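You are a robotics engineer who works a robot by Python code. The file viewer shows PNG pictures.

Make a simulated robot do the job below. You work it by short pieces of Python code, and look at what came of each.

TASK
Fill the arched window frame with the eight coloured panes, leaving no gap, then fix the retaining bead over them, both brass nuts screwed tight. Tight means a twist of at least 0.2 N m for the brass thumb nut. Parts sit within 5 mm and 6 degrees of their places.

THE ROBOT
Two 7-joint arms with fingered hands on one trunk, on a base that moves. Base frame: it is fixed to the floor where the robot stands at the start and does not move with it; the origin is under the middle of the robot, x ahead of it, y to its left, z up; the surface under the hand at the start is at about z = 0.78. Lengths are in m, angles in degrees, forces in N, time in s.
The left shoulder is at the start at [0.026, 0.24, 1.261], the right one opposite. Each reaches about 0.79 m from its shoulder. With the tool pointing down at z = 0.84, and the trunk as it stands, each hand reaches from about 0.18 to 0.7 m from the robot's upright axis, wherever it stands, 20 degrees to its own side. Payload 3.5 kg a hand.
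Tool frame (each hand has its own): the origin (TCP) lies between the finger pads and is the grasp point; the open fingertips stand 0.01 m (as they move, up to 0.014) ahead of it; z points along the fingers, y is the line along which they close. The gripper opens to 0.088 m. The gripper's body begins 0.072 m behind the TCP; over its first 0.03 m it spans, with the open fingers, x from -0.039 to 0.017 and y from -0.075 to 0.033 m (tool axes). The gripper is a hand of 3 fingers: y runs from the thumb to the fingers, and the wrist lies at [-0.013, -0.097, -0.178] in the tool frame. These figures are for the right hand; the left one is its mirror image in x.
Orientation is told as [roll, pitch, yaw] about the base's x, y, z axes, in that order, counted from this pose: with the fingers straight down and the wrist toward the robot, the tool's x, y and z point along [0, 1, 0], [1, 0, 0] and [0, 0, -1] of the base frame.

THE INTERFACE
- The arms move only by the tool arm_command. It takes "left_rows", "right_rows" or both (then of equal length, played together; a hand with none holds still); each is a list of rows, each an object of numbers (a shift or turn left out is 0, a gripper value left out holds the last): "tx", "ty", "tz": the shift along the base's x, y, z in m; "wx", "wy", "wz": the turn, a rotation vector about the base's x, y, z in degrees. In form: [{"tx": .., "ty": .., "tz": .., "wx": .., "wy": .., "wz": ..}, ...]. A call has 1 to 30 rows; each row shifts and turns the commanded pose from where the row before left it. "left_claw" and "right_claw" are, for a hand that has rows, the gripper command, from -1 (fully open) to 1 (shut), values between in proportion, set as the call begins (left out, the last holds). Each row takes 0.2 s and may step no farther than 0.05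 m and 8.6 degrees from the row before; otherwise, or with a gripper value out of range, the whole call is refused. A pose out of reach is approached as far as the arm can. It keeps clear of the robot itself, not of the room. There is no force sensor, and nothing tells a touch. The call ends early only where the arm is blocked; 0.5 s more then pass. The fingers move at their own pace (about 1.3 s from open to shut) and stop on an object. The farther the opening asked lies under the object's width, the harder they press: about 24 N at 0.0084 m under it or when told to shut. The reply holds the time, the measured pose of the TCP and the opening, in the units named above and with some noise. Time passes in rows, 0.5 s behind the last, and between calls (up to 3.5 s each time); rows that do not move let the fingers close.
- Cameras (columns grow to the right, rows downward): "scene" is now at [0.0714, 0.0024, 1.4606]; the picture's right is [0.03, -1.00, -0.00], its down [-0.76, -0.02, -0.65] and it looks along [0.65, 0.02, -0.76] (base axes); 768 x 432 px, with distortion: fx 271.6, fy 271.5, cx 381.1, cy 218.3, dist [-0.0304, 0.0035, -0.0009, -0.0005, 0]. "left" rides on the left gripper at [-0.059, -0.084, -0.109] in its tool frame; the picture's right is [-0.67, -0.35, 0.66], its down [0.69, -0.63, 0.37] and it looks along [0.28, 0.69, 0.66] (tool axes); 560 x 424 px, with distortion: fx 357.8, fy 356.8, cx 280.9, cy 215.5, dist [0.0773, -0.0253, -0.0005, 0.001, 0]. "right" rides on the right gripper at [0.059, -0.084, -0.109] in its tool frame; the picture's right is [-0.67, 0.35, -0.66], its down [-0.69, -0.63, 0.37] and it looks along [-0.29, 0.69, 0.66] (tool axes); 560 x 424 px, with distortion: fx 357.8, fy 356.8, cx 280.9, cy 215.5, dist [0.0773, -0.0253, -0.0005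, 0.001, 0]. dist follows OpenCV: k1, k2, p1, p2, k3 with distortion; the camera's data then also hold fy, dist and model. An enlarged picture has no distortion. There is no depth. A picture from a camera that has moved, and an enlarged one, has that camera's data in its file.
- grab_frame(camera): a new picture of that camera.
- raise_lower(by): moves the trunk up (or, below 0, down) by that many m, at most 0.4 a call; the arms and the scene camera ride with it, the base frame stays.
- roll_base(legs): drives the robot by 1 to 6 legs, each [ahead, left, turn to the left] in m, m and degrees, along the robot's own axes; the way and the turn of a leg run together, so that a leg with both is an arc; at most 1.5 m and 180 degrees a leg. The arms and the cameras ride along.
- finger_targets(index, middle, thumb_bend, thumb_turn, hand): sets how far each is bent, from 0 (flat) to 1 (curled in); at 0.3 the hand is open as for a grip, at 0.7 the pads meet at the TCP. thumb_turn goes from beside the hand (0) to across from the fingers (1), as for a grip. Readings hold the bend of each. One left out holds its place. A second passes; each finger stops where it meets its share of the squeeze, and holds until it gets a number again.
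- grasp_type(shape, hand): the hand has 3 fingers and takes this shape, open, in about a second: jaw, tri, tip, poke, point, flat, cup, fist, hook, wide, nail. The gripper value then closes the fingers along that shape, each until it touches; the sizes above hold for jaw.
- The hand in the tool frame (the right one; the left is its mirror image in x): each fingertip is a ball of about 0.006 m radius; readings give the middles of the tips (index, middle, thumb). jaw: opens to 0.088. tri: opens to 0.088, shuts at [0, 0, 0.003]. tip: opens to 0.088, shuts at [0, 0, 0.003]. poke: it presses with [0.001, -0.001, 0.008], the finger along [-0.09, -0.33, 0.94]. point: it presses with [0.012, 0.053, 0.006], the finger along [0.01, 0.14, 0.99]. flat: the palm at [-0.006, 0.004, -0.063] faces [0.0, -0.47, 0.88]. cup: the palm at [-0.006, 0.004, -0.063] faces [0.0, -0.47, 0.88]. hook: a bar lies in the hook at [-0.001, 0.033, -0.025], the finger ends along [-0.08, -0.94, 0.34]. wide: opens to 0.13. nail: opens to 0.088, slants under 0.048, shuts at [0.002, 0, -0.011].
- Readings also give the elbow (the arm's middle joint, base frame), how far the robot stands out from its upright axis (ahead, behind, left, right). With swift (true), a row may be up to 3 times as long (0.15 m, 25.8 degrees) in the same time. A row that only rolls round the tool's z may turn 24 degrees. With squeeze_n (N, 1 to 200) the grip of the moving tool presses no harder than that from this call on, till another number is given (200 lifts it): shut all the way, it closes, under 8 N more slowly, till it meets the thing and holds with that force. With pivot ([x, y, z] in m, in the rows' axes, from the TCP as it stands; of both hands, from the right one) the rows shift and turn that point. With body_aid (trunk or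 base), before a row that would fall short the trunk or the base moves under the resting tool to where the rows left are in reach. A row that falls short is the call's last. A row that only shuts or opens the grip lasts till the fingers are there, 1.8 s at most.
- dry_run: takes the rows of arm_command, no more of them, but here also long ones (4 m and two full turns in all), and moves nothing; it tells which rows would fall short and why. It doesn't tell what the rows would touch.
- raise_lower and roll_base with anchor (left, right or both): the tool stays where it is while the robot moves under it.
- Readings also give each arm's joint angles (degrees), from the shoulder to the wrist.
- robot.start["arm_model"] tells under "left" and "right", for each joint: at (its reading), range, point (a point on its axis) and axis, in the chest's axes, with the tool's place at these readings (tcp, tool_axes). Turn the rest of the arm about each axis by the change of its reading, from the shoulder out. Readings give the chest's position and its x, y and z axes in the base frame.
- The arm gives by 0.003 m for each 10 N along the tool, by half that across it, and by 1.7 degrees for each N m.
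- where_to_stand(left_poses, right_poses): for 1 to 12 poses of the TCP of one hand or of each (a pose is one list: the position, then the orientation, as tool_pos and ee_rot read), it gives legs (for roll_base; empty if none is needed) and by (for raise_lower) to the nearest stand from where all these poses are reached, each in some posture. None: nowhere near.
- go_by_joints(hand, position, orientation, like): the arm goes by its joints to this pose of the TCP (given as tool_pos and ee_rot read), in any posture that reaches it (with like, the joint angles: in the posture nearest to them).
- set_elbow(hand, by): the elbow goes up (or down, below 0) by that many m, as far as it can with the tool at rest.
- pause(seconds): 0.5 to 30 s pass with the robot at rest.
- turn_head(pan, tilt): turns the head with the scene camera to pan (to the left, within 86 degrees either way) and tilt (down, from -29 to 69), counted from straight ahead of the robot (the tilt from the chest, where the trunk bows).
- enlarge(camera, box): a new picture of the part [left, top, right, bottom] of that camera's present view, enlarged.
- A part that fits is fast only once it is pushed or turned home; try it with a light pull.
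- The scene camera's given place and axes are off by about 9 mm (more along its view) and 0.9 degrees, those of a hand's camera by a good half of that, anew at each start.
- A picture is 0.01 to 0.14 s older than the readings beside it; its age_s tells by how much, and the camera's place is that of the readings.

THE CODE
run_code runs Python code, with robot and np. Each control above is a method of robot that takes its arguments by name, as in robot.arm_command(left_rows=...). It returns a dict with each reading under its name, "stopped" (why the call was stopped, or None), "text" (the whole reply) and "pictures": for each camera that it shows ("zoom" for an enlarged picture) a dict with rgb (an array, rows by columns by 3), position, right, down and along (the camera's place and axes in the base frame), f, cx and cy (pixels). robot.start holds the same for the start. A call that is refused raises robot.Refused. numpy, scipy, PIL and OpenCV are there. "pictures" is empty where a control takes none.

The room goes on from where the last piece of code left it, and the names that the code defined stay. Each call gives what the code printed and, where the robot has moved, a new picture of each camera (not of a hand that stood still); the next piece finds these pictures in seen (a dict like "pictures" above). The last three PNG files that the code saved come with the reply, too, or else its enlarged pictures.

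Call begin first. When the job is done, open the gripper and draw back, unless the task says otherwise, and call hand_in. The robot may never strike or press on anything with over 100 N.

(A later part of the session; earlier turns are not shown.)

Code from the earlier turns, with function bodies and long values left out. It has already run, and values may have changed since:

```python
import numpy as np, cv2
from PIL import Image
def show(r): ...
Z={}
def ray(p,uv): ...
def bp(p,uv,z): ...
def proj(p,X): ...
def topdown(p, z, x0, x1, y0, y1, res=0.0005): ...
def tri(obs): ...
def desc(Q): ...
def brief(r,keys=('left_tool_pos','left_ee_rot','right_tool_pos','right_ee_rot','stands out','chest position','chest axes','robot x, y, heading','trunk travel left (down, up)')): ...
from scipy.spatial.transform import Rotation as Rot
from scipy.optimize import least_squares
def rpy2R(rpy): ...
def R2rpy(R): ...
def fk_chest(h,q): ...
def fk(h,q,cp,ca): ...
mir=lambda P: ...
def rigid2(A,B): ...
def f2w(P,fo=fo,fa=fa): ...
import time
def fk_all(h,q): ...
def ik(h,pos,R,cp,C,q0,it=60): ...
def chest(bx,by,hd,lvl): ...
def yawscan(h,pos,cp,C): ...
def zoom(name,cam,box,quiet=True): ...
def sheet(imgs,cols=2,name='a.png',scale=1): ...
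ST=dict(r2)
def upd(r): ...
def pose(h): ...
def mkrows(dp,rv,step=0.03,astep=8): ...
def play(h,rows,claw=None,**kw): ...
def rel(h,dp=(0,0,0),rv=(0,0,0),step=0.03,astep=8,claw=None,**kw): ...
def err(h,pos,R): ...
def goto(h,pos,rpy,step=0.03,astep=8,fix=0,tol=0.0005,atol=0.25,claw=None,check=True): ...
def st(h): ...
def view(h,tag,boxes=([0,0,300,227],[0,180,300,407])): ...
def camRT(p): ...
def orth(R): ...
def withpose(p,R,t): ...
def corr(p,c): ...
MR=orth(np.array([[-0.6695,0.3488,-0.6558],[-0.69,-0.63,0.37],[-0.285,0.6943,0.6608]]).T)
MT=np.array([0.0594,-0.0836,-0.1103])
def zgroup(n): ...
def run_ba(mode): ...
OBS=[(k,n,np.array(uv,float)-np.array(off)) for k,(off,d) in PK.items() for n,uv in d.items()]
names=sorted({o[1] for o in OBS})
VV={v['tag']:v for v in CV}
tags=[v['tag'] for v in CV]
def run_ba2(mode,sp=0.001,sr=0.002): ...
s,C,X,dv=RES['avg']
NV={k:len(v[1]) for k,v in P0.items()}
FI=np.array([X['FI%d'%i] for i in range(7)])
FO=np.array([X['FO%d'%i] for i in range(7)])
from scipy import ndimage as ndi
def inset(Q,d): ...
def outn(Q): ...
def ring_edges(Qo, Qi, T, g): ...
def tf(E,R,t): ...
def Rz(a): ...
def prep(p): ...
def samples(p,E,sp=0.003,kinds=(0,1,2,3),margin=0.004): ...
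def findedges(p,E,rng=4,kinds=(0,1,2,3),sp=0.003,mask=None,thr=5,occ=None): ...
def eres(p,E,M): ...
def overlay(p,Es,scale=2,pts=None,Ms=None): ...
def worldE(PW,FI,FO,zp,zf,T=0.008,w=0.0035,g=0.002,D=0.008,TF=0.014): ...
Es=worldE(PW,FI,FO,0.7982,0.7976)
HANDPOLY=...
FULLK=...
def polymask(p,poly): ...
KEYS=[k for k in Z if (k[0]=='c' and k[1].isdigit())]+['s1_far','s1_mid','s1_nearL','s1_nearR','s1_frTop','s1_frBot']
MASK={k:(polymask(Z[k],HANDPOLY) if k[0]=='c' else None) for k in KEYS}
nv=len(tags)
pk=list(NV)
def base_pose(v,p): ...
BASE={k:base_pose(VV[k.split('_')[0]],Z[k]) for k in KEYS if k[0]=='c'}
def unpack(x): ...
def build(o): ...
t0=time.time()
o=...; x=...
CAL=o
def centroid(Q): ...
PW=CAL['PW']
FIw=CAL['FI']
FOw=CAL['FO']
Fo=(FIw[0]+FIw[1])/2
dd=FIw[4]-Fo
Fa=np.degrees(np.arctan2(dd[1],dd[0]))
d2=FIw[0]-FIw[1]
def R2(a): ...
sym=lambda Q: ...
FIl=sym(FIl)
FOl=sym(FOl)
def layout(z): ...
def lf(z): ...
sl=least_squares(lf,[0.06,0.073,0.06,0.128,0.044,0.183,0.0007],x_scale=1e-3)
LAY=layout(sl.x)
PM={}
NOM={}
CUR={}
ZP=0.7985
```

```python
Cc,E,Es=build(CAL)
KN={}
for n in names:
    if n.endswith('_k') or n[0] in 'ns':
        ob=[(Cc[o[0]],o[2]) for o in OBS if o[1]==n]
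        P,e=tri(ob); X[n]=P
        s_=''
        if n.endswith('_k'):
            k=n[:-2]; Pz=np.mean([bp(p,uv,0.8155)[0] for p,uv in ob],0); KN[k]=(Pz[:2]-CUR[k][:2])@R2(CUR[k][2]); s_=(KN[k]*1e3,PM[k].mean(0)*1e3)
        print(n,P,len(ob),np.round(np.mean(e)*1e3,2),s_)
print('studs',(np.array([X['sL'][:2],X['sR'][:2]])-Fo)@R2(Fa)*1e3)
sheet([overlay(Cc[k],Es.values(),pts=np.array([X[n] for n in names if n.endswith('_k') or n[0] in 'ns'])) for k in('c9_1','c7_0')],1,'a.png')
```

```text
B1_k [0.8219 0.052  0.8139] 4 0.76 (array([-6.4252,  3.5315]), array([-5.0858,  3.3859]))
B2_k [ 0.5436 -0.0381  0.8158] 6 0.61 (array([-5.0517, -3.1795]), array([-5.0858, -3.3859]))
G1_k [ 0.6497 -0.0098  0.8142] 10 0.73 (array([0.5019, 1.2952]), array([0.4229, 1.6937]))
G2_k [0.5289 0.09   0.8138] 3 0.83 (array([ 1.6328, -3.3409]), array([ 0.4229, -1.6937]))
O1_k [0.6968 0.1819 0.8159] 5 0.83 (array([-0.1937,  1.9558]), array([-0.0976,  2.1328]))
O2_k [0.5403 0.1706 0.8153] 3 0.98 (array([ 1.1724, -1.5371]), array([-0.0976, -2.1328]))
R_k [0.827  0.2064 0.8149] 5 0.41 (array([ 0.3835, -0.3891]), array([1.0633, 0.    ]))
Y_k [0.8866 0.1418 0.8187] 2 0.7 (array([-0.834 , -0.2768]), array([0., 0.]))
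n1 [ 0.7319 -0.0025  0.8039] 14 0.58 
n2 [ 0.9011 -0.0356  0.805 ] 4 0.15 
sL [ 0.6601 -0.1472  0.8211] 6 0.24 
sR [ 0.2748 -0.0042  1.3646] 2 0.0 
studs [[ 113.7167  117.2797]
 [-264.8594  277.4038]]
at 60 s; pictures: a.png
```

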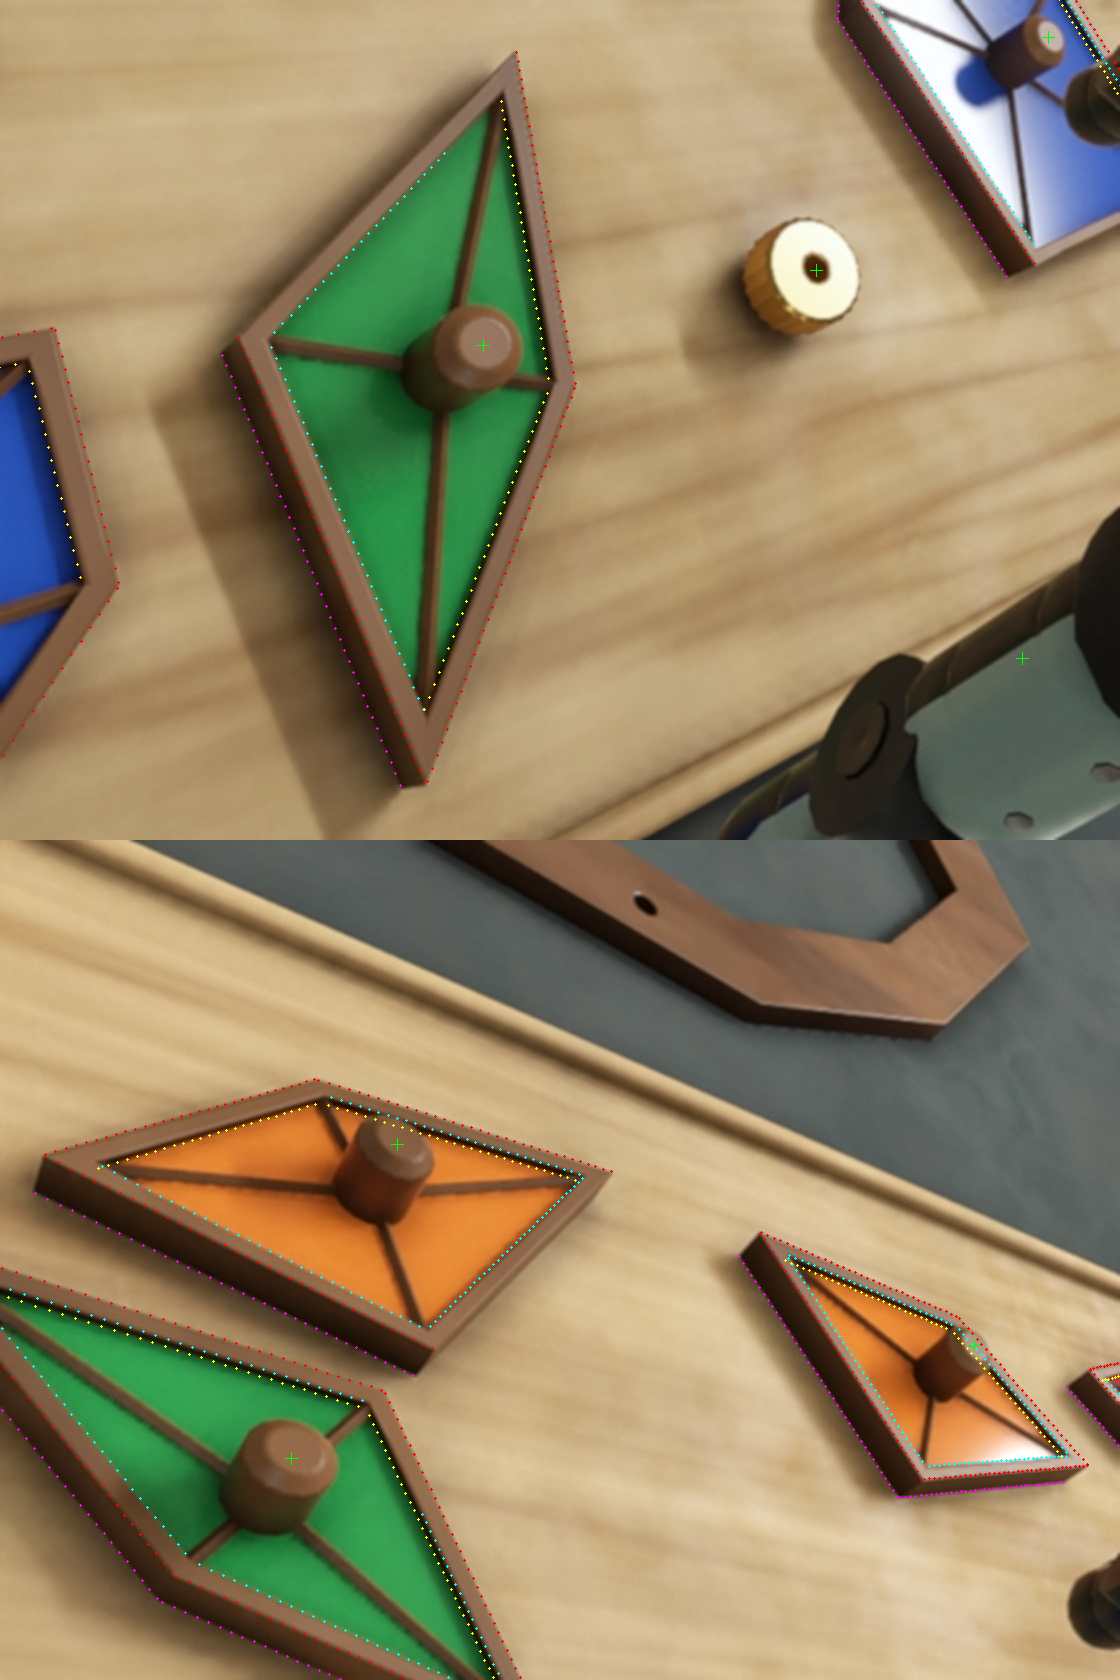

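```python
for k in pk: KN[k]=PM[k].mean(0)
DIM=CAL['dim']; PT=0.0115; ZF=0.7985; ZFLOOR=ZF-0.0116
PE={k:ring_edges(PM[k],inset(PM[k],DIM[1]),DIM[0],DIM[2]) for k in pk}
FE=ring_edges(FOl,FIl,DIM[4],DIM[3])
FR=np.array([*Fo,Fa])
def knob(k,c=None):
    c=CUR[k] if c is None else c
    return c[:2]+R2(c[2])@KN[k]
def slot(k,off=(0,0),da=0):
    return np.array([*(FR[:2]+R2(FR[2])@(NOM[k]+np.array(off))),FR[2]+da])
GOFF=np.array([-0.002,0.001])  # knob axis in tool xy (right hand)
def tcp_for(xy,z,yaw,h='right'):
    R=rpy2R([0,0,yaw]); g=GOFF*([1,1] if h=='right' else [-1,1])
    return np.array([*xy,z])-R@np.array([*g,0])
def claw_for(w): return float(1-2*w/0.088)
def dry(h,way):
    p,R=pose(h); yaw=ST[h+'_ee_rot'][2]; rows=[]
    for q,y in way:
        d=np.array(q)-p; n=int(max(1,np.ceil(abs(y-yaw)/60)))
        rows+=[dict(tx=d[0]/n,ty=d[1]/n,tz=d[2]/n,wz=(y-yaw)/n)]*n; p=np.array(q); yaw=y
    t=robot.dry_run(**{h+'_rows':[{a:float(b) for a,b in r_.items()} for r_ in rows]})['text']
    return t.split('\n')[0]
k='B2'
for y0 in (-45,-30,-15,100):
    y1=y0+177.3 if y0<50 else y0-182.7
    a=knob(k);b=knob(k,slot(k))
    print(y0,dry('right',[([*a,0.87],y0),([*a,0.81],y0),([*a,0.86],y0),([*b,0.86],y1),([*b,0.81],y1)]))
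```

```text
-45 right hand would fall short: row 2, 3, 4 (row 2: the arm would meet the robot's body; short by 0.021 m and 12.0 degrees; another posture of the arm reaches the last pose; with body_aid the robot looks for a place from which the rows are in reach)
-30 every row is in reach
-15 every row is in reach
100 every row is in reach
at 60 s; pictures: scene
```

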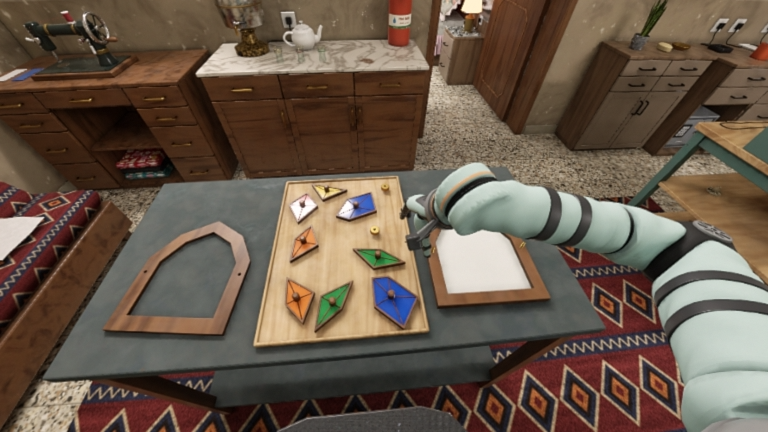

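```python
HC={'right':(MR,MT,CAL['h'],CAL['fs'][0])}
def hcam(p,h,pos=None,R=None):
    if pos is None: pos,R=pose(h)
    mr,mt,c,fs=HC[h]; Rc,tc=camRT(p)
    q=corr(withpose(p,orth(R@mr+orth(Rc)),(tc+pos+R@mt)/2),c); q['f']=p['f']*(1+fs); return q
def scam(p):
    q=corr(p,CAL['s']); q['f']=p['f']*(1+CAL['fs'][1]); return q
BOXES={'right':([0,0,300,227],[0,197,300,424],[130,150,430,377]),'left':([260,0,560,227],[260,197,560,424],[130,150,430,377])}
def look(h,boxes=None,settle=0.5):
    if settle: upd(robot.pause(seconds=settle))
    return [hcam(zoom('tmp',h,b),h) for b in (boxes or BOXES[h])]
def paneE(k,c=None,z=ZP):
    c=CUR[k] if c is None else c
    return tf(PE[k],Rz(c[2]),np.array([c[0],c[1],z]))
def frameE(): return tf(FE,Rz(FR[2]),np.array([FR[0],FR[1],ZF]))
k='B2'; y0=-20
goto('right',tcp_for(knob(k),0.90,y0),[0,0,y0],claw=claw_for(0.04))
goto('right',tcp_for(knob(k),0.84,y0),[0,0,y0],step=0.02,fix=1); st('right')
L=look('right'); st('right'); print(ST['right_fingertips'],tcp_for(knob(k),0.84,y0))
p_,R_=pose('right'); tips=p_+np.array(ST['right_fingertips'])@R_.T
sheet([overlay(q,[paneE(k)],pts=np.vstack([tips,[[*knob(k),0.815]]]),scale=1.5) for q in L[1:]],2,'a.png')
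```

```text
right t 64.7 [0.5452, -0.0352, 0.8412] [0.3, 0.1, -19.6] w 0.0392 el [0.3304, -0.2391, 0.8799] q [27.2, 8.5, -42.1, 117.5, 43.0, -147.8, 124.5]
right t 65.2 [0.5451, -0.0351, 0.8412] [0.3, 0.1, -19.6] w 0.0392 el [0.3279, -0.2392, 0.8783] q [27.2, 8.5, -42.1, 117.5, 43.0, -147.8, 124.5]
[[0.004, 0.0257, 0.0046], [-0.0089, 0.0257, 0.0037], [-0.0001, -0.027, 0.0026]] [ 0.5434 -0.0357  0.84  ]
at 65 s; pictures: scene, right, a.png
```

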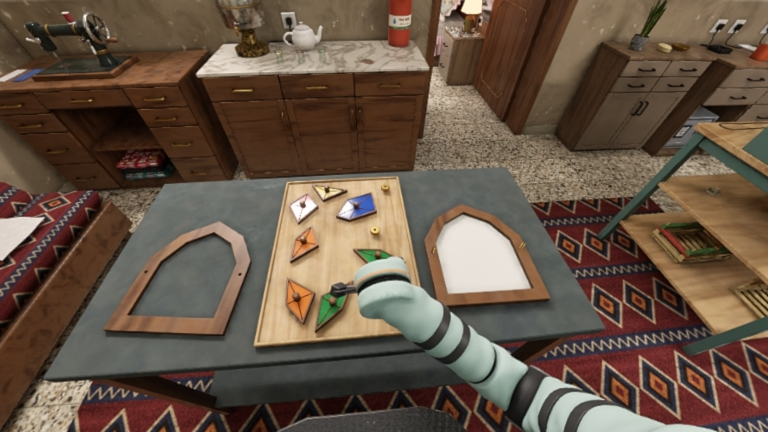

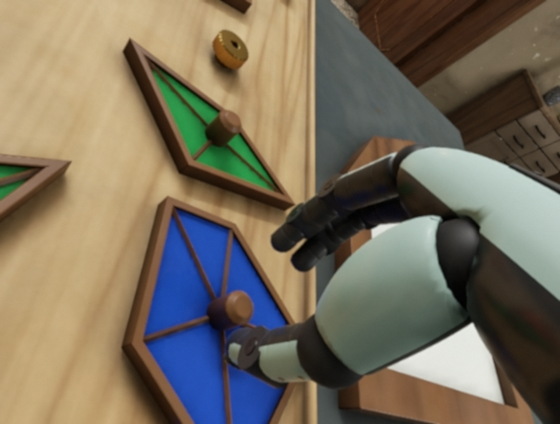

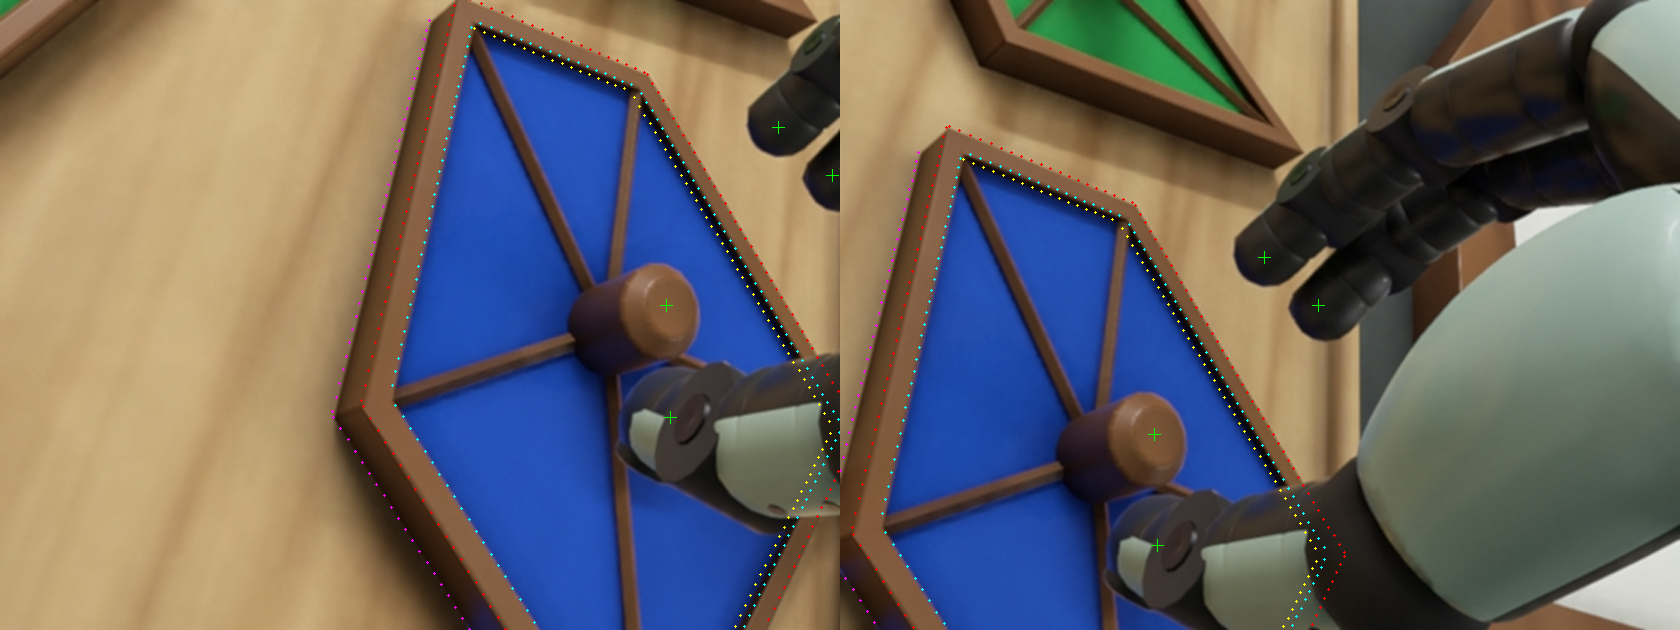

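```python
def prism(Q,z0,z1):
    n=outn(Q); A=np.vstack([n,[0,0,1],[0,0,-1]]); b=np.r_[(n[:,:2]*Q).sum(1),z1,-z0]; return A,b
def tfp(Pr,R,t): A=Pr[0]@R.T; return A,Pr[1]+A@t
def circ(c,r,n=12): a=np.arange(n)*2*np.pi/n; return np.array(c)+r*np.stack([np.cos(a),np.sin(a)],1)
def occluder(prs):
    def occ(Xs,O):
        D=O-Xs; D/=np.linalg.norm(D,axis=1,keepdims=True); hit=np.zeros(len(Xs),bool)
        for A,b in prs:
            num=b-Xs@A.T; den=D@A.T
            with np.errstate(divide='ignore',invalid='ignore'): t=num/den
            lo=np.where(den<0,t,-np.inf).max(1); hi=np.where(den>=0,t,np.inf).min(1)
            hit|=(np.maximum(lo,0)<hi)
        return hit
    return occ
def pane_body(k,c=None,z=ZP,sig=None,kinds=(0,1,2,3),R=None,t=None):
    if R is None:
        c=CUR[k] if c is None else c; R=Rz(c[2]); t=np.array([c[0],c[1],z])
    return dict(name=k,E=PE[k],R=R,t=t,sig=sig,kinds=kinds,solid=[prism(inset(PM[k],-0.0003),-PT,0.0003)],always=[prism(circ(KN[k],0.009),-0.003,0.018)])
def frame_body(sig=None,kinds=(0,1,2,3)):
    quads=[prism(np.array([FIl[i],FIl[(i+1)%7],FOl[(i+1)%7],FOl[i]]),-0.017,0) for i in range(7)]
    return dict(name='F',E=FE,R=Rz(FR[2]),t=np.array([FR[0],FR[1],ZF]),sig=sig,kinds=kinds,solid=quads,always=[prism(circ((0.1137,s_*0.1173),0.004,6),0,0.024) for s_ in(1,-1)])
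FLAT=np.array([0.003,0.003,1e-4,2e-4,2e-4,0.05]); FREE=np.array([0.003,0.003,0.003,0.05,0.05,0.05]); CAMS=np.array([0.0007]*3+[0.0015]*3)
def fit(groups,bodies,rngs=(7,5,3,2,2),verbose=True,sp=0.002):
    # groups: list of dict(pics,pivot,sig,masks); bodies with 'hand':gi ride on that group's correction for their prior only
    nb=len(bodies); ng=len(groups); x=np.zeros(6*(nb+ng))
    sig=np.concatenate([np.full(6,1e-6) if b['sig'] is None else b['sig'] for b in bodies]+[g['sig'] for g in groups])
    def bpose(x,i):
        d=x[6*i:6*i+6]; b=bodies[i]; return Rot.from_rotvec(d[3:]).as_matrix()@b['R'],b['t']+d[:3]
    def cpose(x,gi):
        d=x[6*(nb+gi):6*(nb+gi)+6]; g=groups[gi]; dR=Rot.from_rotvec(d[3:]).as_matrix(); out=[]
        for p in g['pics']:
            R,t=camRT(p); out.append(withpose(p,dR@R,g['pivot']+dR@(t-g['pivot'])+d[:3]))
        return out
    for g in groups:
        for p in g['pics']: prep(p)
    act=np.where(sig>2e-6)[0]
    for rng in rngs:
        BP=[bpose(x,i) for i in range(nb)]; Ms=[]
        for i,b in enumerate(bodies):
            if not b['kinds']: continue
            prs=[tfp(pr,*BP[j]) for j,bb in enumerate(bodies) for pr in (bb['always']+(bb['solid'] if j!=i else []))]
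            occ=occluder(prs); E=tf(b['E'],*BP[i])
            for gi,g in enumerate(groups):
                for pi,p in enumerate(cpose(x,gi)):
                    M=findedges(p,E,rng=rng,kinds=b['kinds'],sp=sp,mask=g['masks'][pi] if g.get('masks') else None,occ=occ)
                    if M is not None and len(M['w']): Ms.append((i,gi,pi,M))
        def f(x):
            Es=[tf(b['E'],*bpose(x,i)) for i,b in enumerate(bodies)]; Cs=[cpose(x,gi) for gi in range(ng)]
            return np.concatenate([eres(Cs[gi][pi],Es[i],M) for i,gi,pi,M in Ms])
        r0=f(x); J=np.stack([(f(x+1e-6*np.eye(len(x))[i])-r0)/1e-6 for i in act],1); dx=np.zeros(len(act)); Pw=(2.0/sig[act])**2
        for _ in range(10):
            rr=r0+J@dx; W=1/(1+(rr/(0.25*rng+0.2))**2); Hh=(J.T*W)@J+np.diag(Pw)
            dx=-np.linalg.solve(Hh,(J.T*W)@r0+Pw*x[act])
        x[act]+=dx
    r0=f(x); own=np.concatenate([np.full(len(M['w']),i) for i,_,_,M in Ms]); wts=np.concatenate([M['w'] for *_,M in Ms])
    sd=np.zeros(len(x)); sd[act]=2*np.sqrt(np.diag(np.linalg.inv(Hh)))
    out=dict(B={},G=[],x=x)
    for i,b in enumerate(bodies):
        R,t=bpose(x,i); m=own==i; nt=sum(M['ntot'] for j,_,_,M in Ms if j==i)
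        inl=(abs(r0[m]/wts[m])<0.8).sum()/max(nt,1)
        eu=Rot.from_matrix(R).as_euler('xyz',degrees=True)
        out['B'][b['name']]=dict(R=R,t=t,c=np.array([t[0],t[1],eu[2]]),E=tf(b['E'],R,t),inl=inl,n=nt,tilt=np.degrees(np.arccos(min(1,R[2,2]))),sd=sd[6*i:6*i+6])
        if verbose and b['kinds']: print('  %s n=%d inl=%.2f'%(b['name'],nt,inl),('' if b['sig'] is None else 'd mm %s deg %s z %.4f'%((x[6*i:6*i+3]*1e3).round(1),np.degrees(x[6*i+3:6*i+6]).round(2),t[2])))
    for gi,g in enumerate(groups):
        d=x[6*(nb+gi):6*(nb+gi)+6]; out['G'].append(dict(d=d,pics=cpose(x,gi),pos=g['pivot']+d[:3],dR=Rot.from_rotvec(d[3:]).as_matrix()))
        if verbose: print('  cam%d d mm'%gi,(d[:3]*1e3).round(1),'deg',np.degrees(d[3:]).round(2))
    return out
POLY40=np.array([(222,345),(232,325),(300,318),(315,285),(300,275),(286,262),(266,245),(300,195),(400,141),(570,136),(570,430),(470,330),(350,395),(275,392),(228,365)],float)
def hgroup(h,L,poly):
    if h=='left': poly=poly*[-1,1]+[561.8,0]
    return dict(pics=L,pivot=pose(h)[0],sig=CAMS,masks=[polymask(p,poly) for p in L])
o=fit([hgroup('right',L,POLY40)],[pane_body('B2'),pane_body('G1'),pane_body('G2')])
print('true tcp',o['G'][0]['pos'],'target',tcp_for(knob(k),0.84,y0))
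```

```text
B2 n=654 inl=0.99 
  G1 n=591 inl=0.99 
  G2 n=58 inl=0.95 
  cam0 d mm [ 0.4  0.4 -0.1] deg [ 0.01 -0.01  0.  ]
true tcp [ 0.5455 -0.0347  0.8411] target [ 0.5434 -0.0357  0.84  ]
at 65 s; pictures: none, as the robot has not moved
```

```python
tgt=tcp_for(knob(k),0.8105,y0)
d=tgt-o['G'][0]['pos']
rel('right',d*[1,1,0.3],step=0.01); st('right')
rel('right',d*[0,0,0.7],step=0.006); st('right')
L=look('right'); st('right')
o=fit([hgroup('right',L,POLY40)],[pane_body('B2'),pane_body('G1'),pane_body('G2')])
print('true tcp',o['G'][0]['pos'],'target',tgt)
```

```text
right t 65.7 [0.5422, -0.0356, 0.8319] [0.3, 0.1, -19.6] w 0.0392 el [0.3299, -0.25, 0.8802] q [26.8, 10.0, -43.6, 117.2, 41.9, -145.4, 124.8]
right t 66.8 [0.544, -0.038, 0.8109] [0.3, 0.1, -19.6] w 0.0392 el [0.339, -0.2616, 0.8844] q [27.8, 13.2, -46.7, 115.0, 40.7, -139.7, 125.9]
right t 67.3 [0.5441, -0.0381, 0.811] [0.3, 0.1, -19.6] w 0.0392 el [0.339, -0.2616, 0.8844] q [27.8, 13.3, -46.7, 115.0, 40.8, -139.8, 125.9]
  B2 n=483 inl=0.99 
  G1 n=441 inl=0.98 
  G2 n=56 inl=0.98 
  cam0 d mm [0.4 0.4 0.1] deg [-0.03  0.01  0.03]
true tcp [ 0.5445 -0.0377  0.8111] target [ 0.5434 -0.0357  0.8105]
at 67 s; pictures: scene, right, 163_zoom.png, 164_zoom.png, 165_zoom.png
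```

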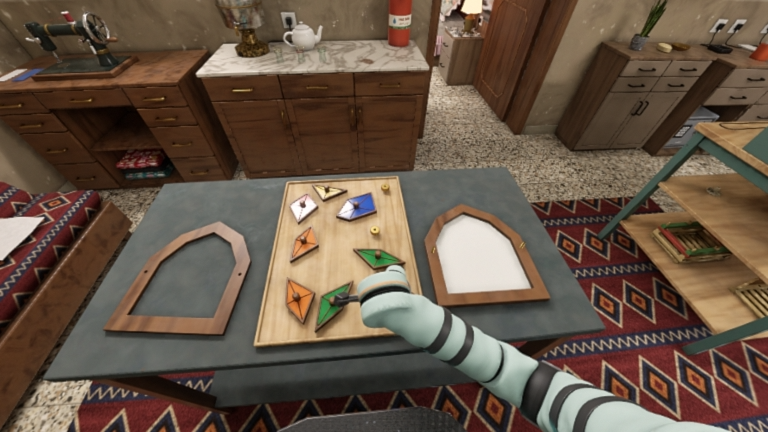

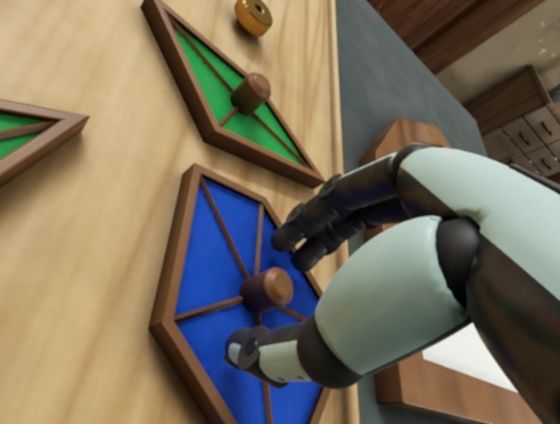

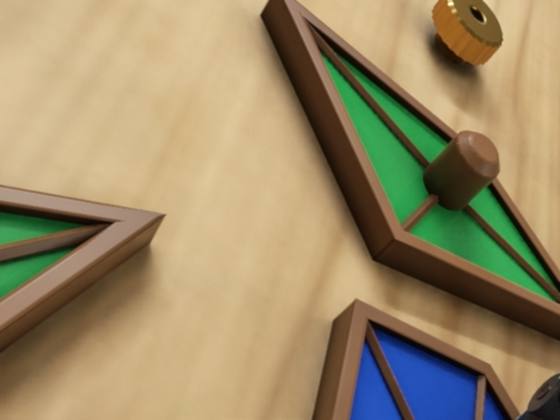

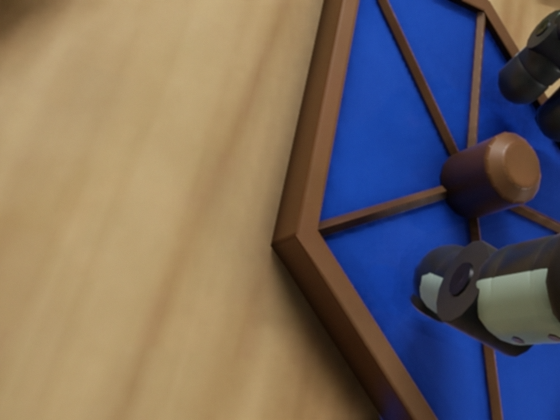

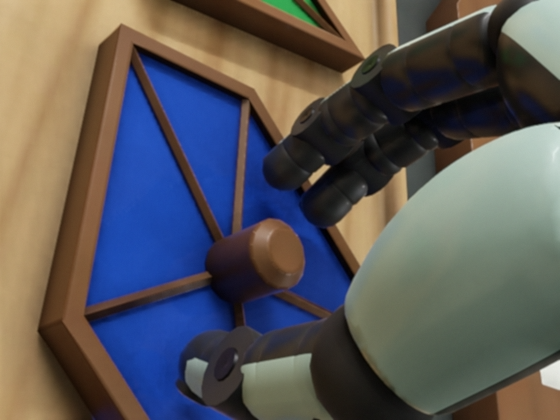

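```python
def tiny(name='a.png'): Image.fromarray(np.zeros((8,8,3),np.uint8)).save(name)
bias=o['G'][0]['d'][:3].copy()
for i in range(4):
    p_=pose('right')[0]; d=tgt-(p_+bias)
    if np.linalg.norm(d)<0.0004: break
    rel('right',d); a=pose('right')[0]; upd(robot.pause(seconds=0.5)); b=pose('right')[0]
    print('cmd',(d*1e3).round(1),'got',((a-p_)*1e3).round(1),((b-p_)*1e3).round(1))
r=upd(robot.arm_command(right_rows=[{}],right_claw=1,squeeze_n=10)); st('right'); print(ST['right_fingertips'],ST['right_bend'])
L=look('right'); st('right'); print(ST['right_fingertips'],ST['right_bend'])
sheet([overlay(q,[paneE(k)],scale=1.5) for q in L[1:]],2,'a.png')
```

```text
cmd [-1.   2.  -0.6] got [-2.   2.9  1. ] [-2.1  2.9  1. ]
cmd [ 1.1 -0.9 -1.6] got [ 1.9 -0.1 -2.7] [ 2.2  0.1 -2.7]
cmd [-1.1 -1.   1.1] got [-2.  -0.7  1.6] [-2.  -0.8  1.5]
cmd [ 0.9 -0.2 -0.4] got [ 1.3 -0.8 -0.8] [ 1.3 -0.7 -0.7]
right t 73.5 [0.544, -0.0365, 0.8098] [0.3, 0.1, -19.6] w 0.0086 el [0.3342, -0.2635, 0.8819] q [27.7, 13.2, -46.8, 114.8, 40.4, -139.4, 125.7]
[[0.0047, 0.0113, 0.0038], [-0.0097, 0.0106, 0.0024], [-0.0002, -0.0106, 0.0024]] [0.65, 0.66, 0.66, 1.0]
right t 74.0 [0.5438, -0.0367, 0.8098] [0.3, 0.1, -19.6] w 0.009 el [0.3342, -0.2635, 0.8819] q [27.7, 13.2, -46.8, 114.8, 40.4, -139.4, 125.7]
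[[0.0063, 0.0112, 0.0043], [-0.0095, 0.0106, 0.0031], [-0.0002, -0.0106, 0.0024]] [0.65, 0.66, 0.66, 1.0]
at 74 s; pictures: scene, right, a.png
```

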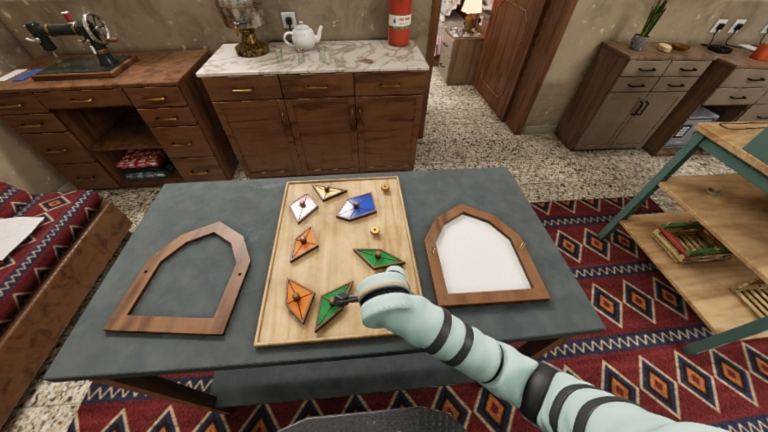

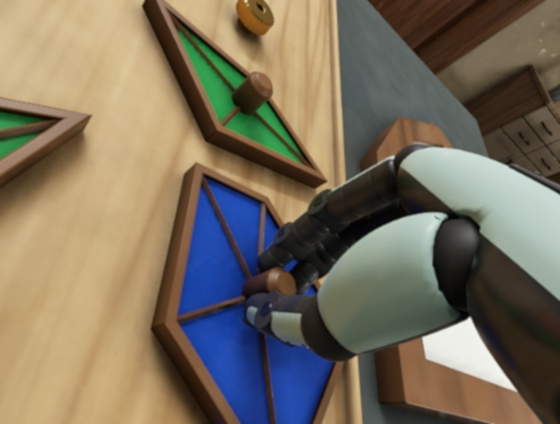

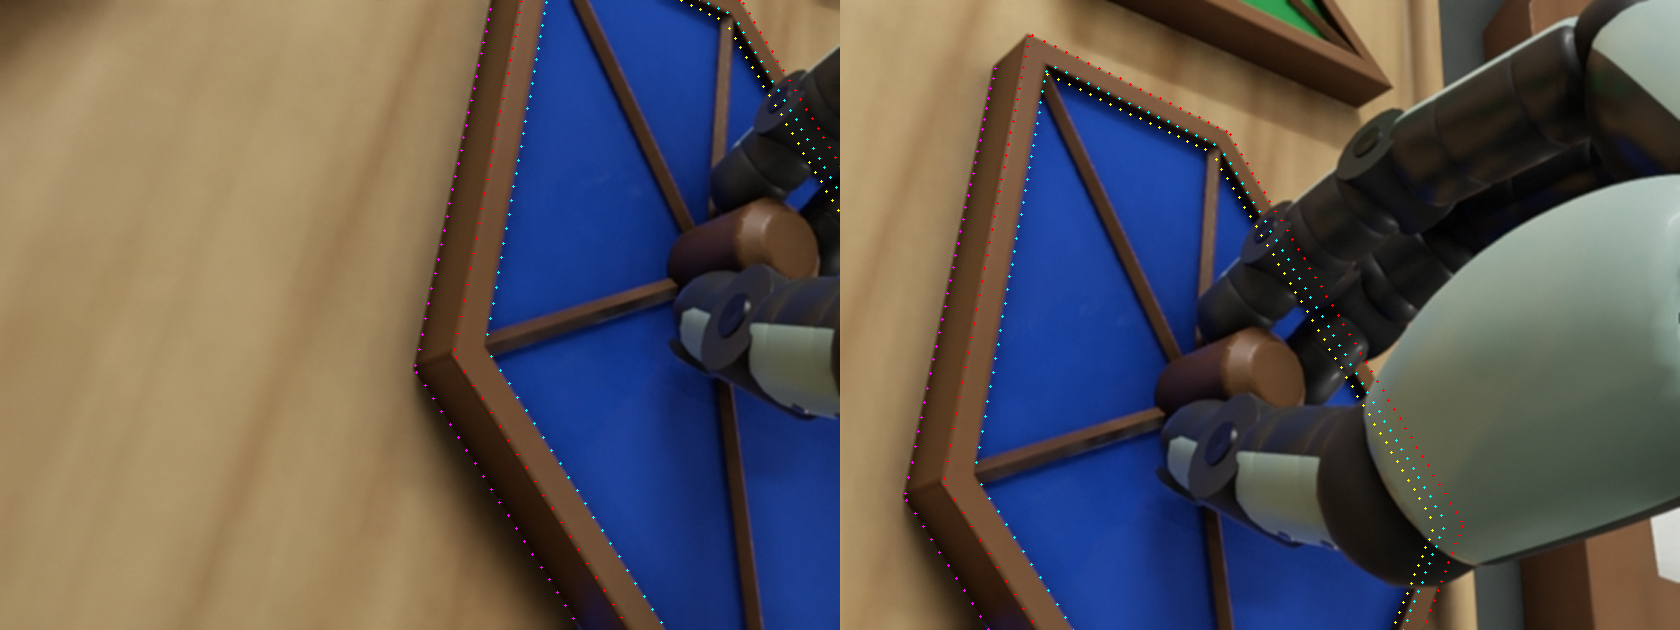

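```python
POLYG=np.array([(238,305),(250,288),(254,255),(275,225),(320,188),(400,141),(570,136),(570,430),(470,330),(350,368),(300,355),(262,342),(240,325)],float)
p0,R0_=pose('right')
HELD=dict(k='B2',R=R0_.T@Rz(CUR['B2'][2]),t=R0_.T@(np.array([*CUR['B2'][:2],ZP])-(p0+bias)))
def held_body(h,sig=FREE):
    p,R=pose(h); return pane_body(HELD['k'],R=R@HELD['R'],t=p+R@HELD['t'],sig=sig)
def obs_held(h,others,verbose=True,rngs=(7,5,3,2,2),settle=0.5):
    L=look(h,settle=settle)
    o=fit([hgroup(h,L,POLYG)],[held_body(h)]+others,rngs=rngs,verbose=verbose)
    g=o['G'][0]; b=o['B'][HELD['k']]; R=g['dR']@pose(h)[1]
    HELD['R']=R.T@b['R']; HELD['t']=R.T@(b['t']-g['pos'])
    return o
rel('right',(0,0,0.03),step=0.006); st('right'); print(ST['right_fingertips'])
o=obs_held('right',[pane_body('G1'),pane_body('G2')]); print(o['B']['B2']['c'],o['B']['B2']['tilt'],HELD['t'])
last=o['G'][0]['pos']; lastr=pose('right')[0]
for d in ([1,0,0],[1,0,0],[-1,0,0],[-1,0,0],[0,1,0],[0,1,0],[0,-.5,0],[0,-.5,0],[0,0,-2],[0,0,-2],[0,0,-2],[0,0,0],[0,0,0]):
    rel('right',np.array(d)/1e3); o=obs_held('right',[pane_body('G1'),pane_body('G2')],False,rngs=(5,3,2))
    g=o['G'][0]['pos']; pr=pose('right')[0]
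    print(d,'read',((pr-lastr)*1e3).round(1),'seen',((g-last)*1e3).round(1),'off',((g-pr)*1e3).round(1),'yaw %.2f tilt %.2f'%(o['B']['B2']['c'][2],o['B']['B2']['tilt']),(HELD['t']*1e3).round(1)); last=g; lastr=pr
print(ST['right_fingertips'])
sheet([overlay(q,[b['E'] for b in o['B'].values()],scale=1.5) for q in o['G'][0]['pics'][1:]],2,'a.png')
```

```text
right t 75.3 [0.5415, -0.0379, 0.8401] [0.3, 0.1, -19.6] w 0.0102 el [0.3276, -0.2436, 0.8769] q [26.6, 8.9, -42.2, 118.2, 42.8, -147.7, 124.4]
[[0.005, 0.0094, 0.0033], [-0.0089, 0.0098, 0.0032], [-0.0002, -0.0106, 0.0024]]
  B2 n=482 inl=0.87 d mm [ 1.4  0.9 -0.4] deg [1.19 0.35 0.26] z 0.8282
  G1 n=498 inl=0.99 
  G2 n=50 inl=0.98 
  cam0 d mm [0.9 0.  0.2] deg [ 0.01 -0.02 -0.01]
[   0.5378   -0.0423 -174.4812] 1.2455909206236218 [-0.0061 -0.0028  0.0119]
[1, 0, 0] read [ 2.   1.  -0.3] seen [ 1.3  0.3 -0.3] off [ 0.2 -0.7  0.2] yaw -174.47 tilt 1.27 [-6.5 -2.5 12. ]
[1, 0, 0] read [ 1.3  0.7 -0.3] seen [ 0.8  1.  -0. ] off [-0.3 -0.4  0.5] yaw -174.47 tilt 1.22 [-6.7 -2.1 11.8]
[-1, 0, 0] read [-0.7 -0.4  0.5] seen [-0.8  0.  -0.6] off [-0.4  0.1 -0.7] yaw -174.50 tilt 1.24 [-6.8 -2.  11.2]
[-1, 0, 0] read [-0.2  0.6  0.8] seen [-0.8  0.2  1. ] off [-1.  -0.3 -0.5] yaw -174.50 tilt 1.28 [-6.3 -2.2 12.2]
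[0, 1, 0] read [0. 0. 0.] seen [ 0. -0.  0.] off [-1.  -0.4 -0.5] yaw -174.49 tilt 1.27 [-6.3 -2.2 12.2]
[0, 1, 0] read [-0.2  1.5 -0.3] seen [ 0.4  1.2 -0.2] off [-0.4 -0.6 -0.3] yaw -178.08 tilt 0.92 [-5.6 -2.9 12.1]
[0, -0.5, 0] read [0. 0. 0.] seen [-0.  0.  0.] off [-0.4 -0.6 -0.3] yaw -176.17 tilt 0.76 [-6.  -2.6 12.1]
[0, -0.5, 0] read [0. 0. 0.] seen [ 0. -0. -0.] off [-0.4 -0.6 -0.3] yaw -176.10 tilt 0.77 [-6.1 -2.6 12.1]
[0, 0, -2] read [ 0.  -0.7 -3. ] seen [ 0.1 -0.3 -2.6] off [-0.3 -0.3  0.1] yaw -176.07 tilt 0.82 [-6.1 -2.7 12.1]
[0, 0, -2] read [-0.4  0.4 -2. ] seen [ 0.1 -0.  -2. ] off [ 0.2 -0.7  0.1] yaw -176.08 tilt 0.79 [-6.  -2.2 12.3]
[0, 0, -2] read [-0.5 -0.4 -2.2] seen [-0.6  0.2 -2.3] off [ 0.1 -0.1 -0. ] yaw -176.45 tilt 1.34 [-6.  -2.4 10.8]
[0, 0, 0] read [0. 0. 0.] seen [-0.  0.  0.] off [ 0.  -0.1 -0. ] yaw -176.08 tilt 0.82 [-6.3 -1.7 11.7]
[0, 0, 0] read [0. 0. 0.] seen [ 0. -0. -0.] off [ 0.  -0.1 -0. ] yaw -176.21 tilt 2.13 [-6.4 -1.7 11.6]
[[0.0057, 0.0109, 0.0031], [-0.0089, 0.0098, 0.0032], [-0.0002, -0.0108, 0.0024]]
at 88 s; pictures: scene, right, a.png
```

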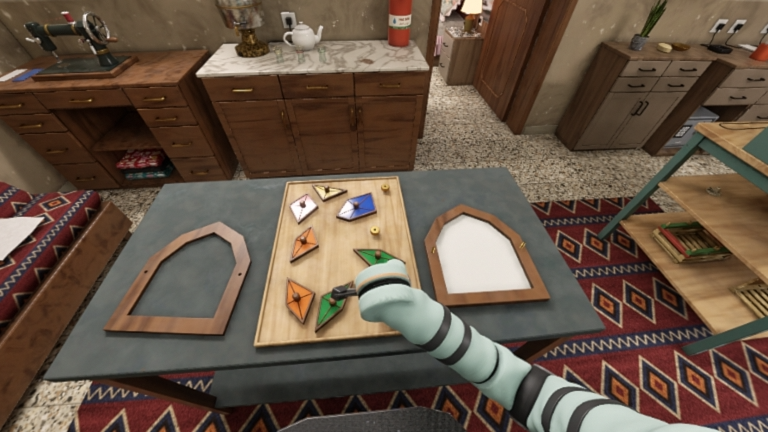

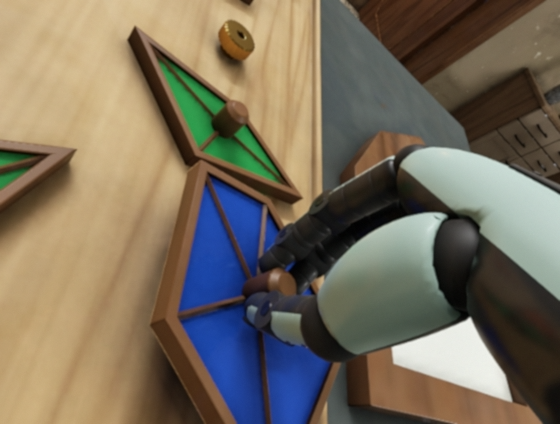

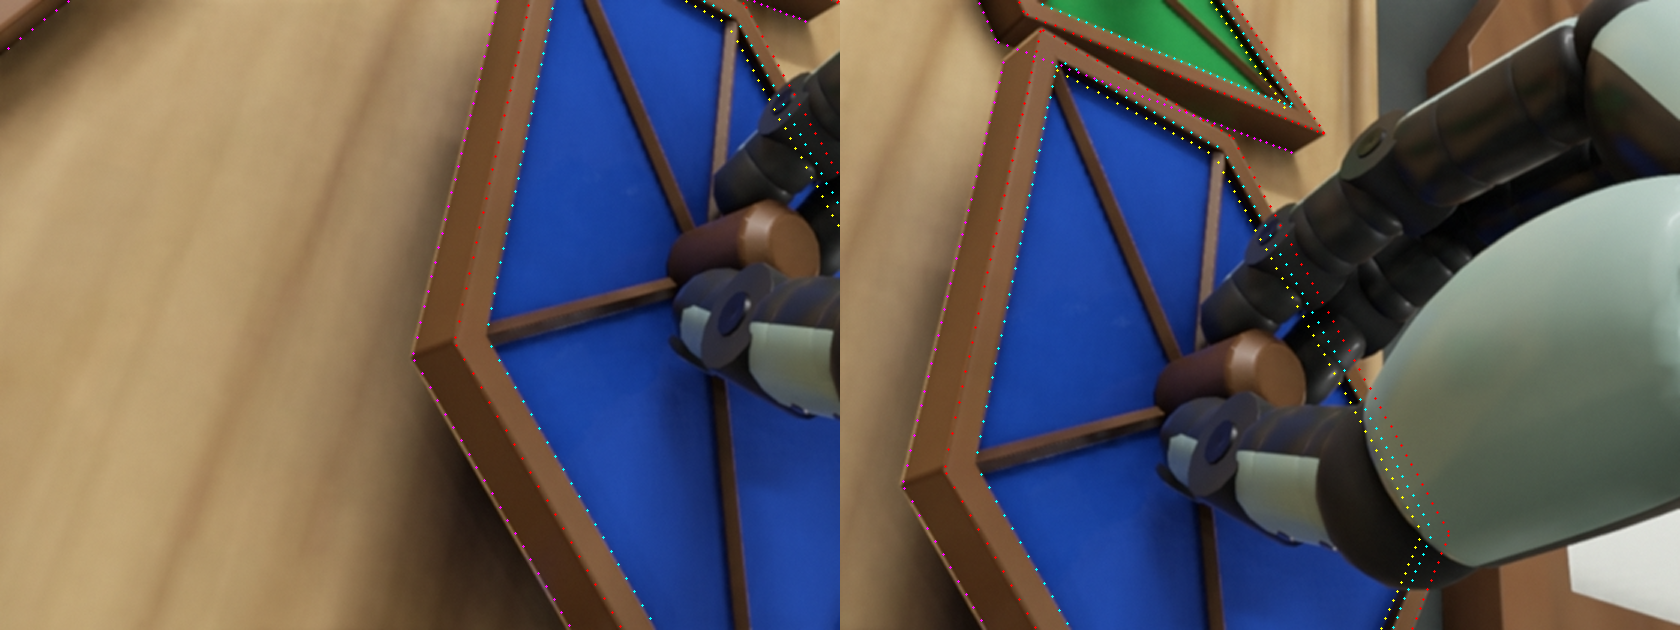

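```python
def rep(n,lab):
    for i in range(n):
        o=obs_held('right',[pane_body('G1'),pane_body('G2')],False,rngs=(6,4,3,2,2,2),settle=1.0); b=o['B']['B2']
        print(lab,ST['time'],'c',b['c'],'z %.4f'%b['t'][2],'tilt',(Rot.from_matrix(b['R']).as_euler('xyz',degrees=True)[:2]).round(2),'inl %.2f'%b['inl'],(HELD['t']*1e3).round(1),'sd',(b['sd'][:3]*1e3).round(2),np.degrees(b['sd'][3:]).round(2),ST['right_bend'])
    return o
o=rep(5,'10N')
upd(robot.arm_command(right_rows=[{}],right_claw=1,squeeze_n=20))
o=rep(6,'20N')
sheet([overlay(q,[b['E'] for b in o['B'].values()],scale=1.5) for q in o['G'][0]['pics'][1:]],2,'a.png')
```

```text
10N 89.3 c [   0.5392   -0.0405 -176.1997] z 0.8215 tilt [-2.15  0.19] inl 0.86 [-6.4 -1.7 11.6] sd [0.25 0.16 0.37] [0.19 0.21 0.15] [0.66, 0.66, 0.66, 1.0]
10N 90.3 c [   0.5392   -0.0405 -176.2055] z 0.8215 tilt [-2.15  0.19] inl 0.87 [-6.4 -1.7 11.6] sd [0.25 0.16 0.37] [0.19 0.21 0.16] [0.66, 0.66, 0.66, 1.0]
10N 91.3 c [   0.5392   -0.0405 -176.2156] z 0.8215 tilt [-2.15  0.18] inl 0.86 [-6.4 -1.7 11.6] sd [0.25 0.16 0.37] [0.19 0.21 0.16] [0.66, 0.66, 0.66, 1.0]
10N 92.3 c [   0.5392   -0.0405 -176.2081] z 0.8214 tilt [-2.16  0.19] inl 0.87 [-6.4 -1.7 11.6] sd [0.25 0.16 0.37] [0.19 0.21 0.16] [0.66, 0.66, 0.66, 1.0]
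10N 93.3 c [   0.5389   -0.0418 -175.34  ] z 0.8200 tilt [-2.27  0.77] inl 0.20 [-7.7 -1.6 13.1] sd [0.33 0.27 0.51] [0.4  0.34 0.28] [0.66, 0.66, 0.66, 1.0]
20N 95.0 c [   0.5398   -0.0411 -177.2863] z 0.8199 tilt [-1.42 -1.02] inl 0.19 [-6.8 -1.  13.1] sd [0.51 0.4  0.74] [0.58 0.53 0.36] [0.73, 0.6, 0.69, 1.0]
20N 96.0 c [   0.5394   -0.0403 -179.6489] z 0.8201 tilt [-2.36 -4.03] inl 0.26 [-6.1 -1.6 12.9] sd [0.44 0.33 0.61] [0.45 0.34 0.31] [0.73, 0.6, 0.69, 1.0]
20N 97.0 c [  0.5395  -0.0398 179.4409] z 0.8206 tilt [-2.19 -4.39] inl 0.25 [-5.7 -1.7 12.5] sd [0.43 0.32 0.59] [0.46 0.33 0.31] [0.73, 0.6, 0.69, 1.0]
20N 98.0 c [  0.5394  -0.0397 179.4203] z 0.8207 tilt [-2.25 -4.48] inl 0.26 [-5.6 -1.8 12.3] sd [0.43 0.32 0.59] [0.46 0.33 0.31] [0.73, 0.6, 0.69, 1.0]
20N 99.0 c [   0.5387   -0.0387 -179.7732] z 0.8227 tilt [-3.43 -4.3 ] inl 0.23 [-4.9 -2.8 10.3] sd [0.43 0.34 0.61] [0.42 0.35 0.35] [0.72, 0.62, 0.69, 1.0]
20N 100.0 c [   0.5374   -0.038  -177.6862] z 0.8254 tilt [-6.43 -5.37] inl 0.26 [-4.6 -4.2  7.6] sd [0.45 0.38 0.67] [0.38 0.37 0.35] [0.72, 0.61, 0.7, 1.0]
at 100 s; pictures: scene, right, a.png
```

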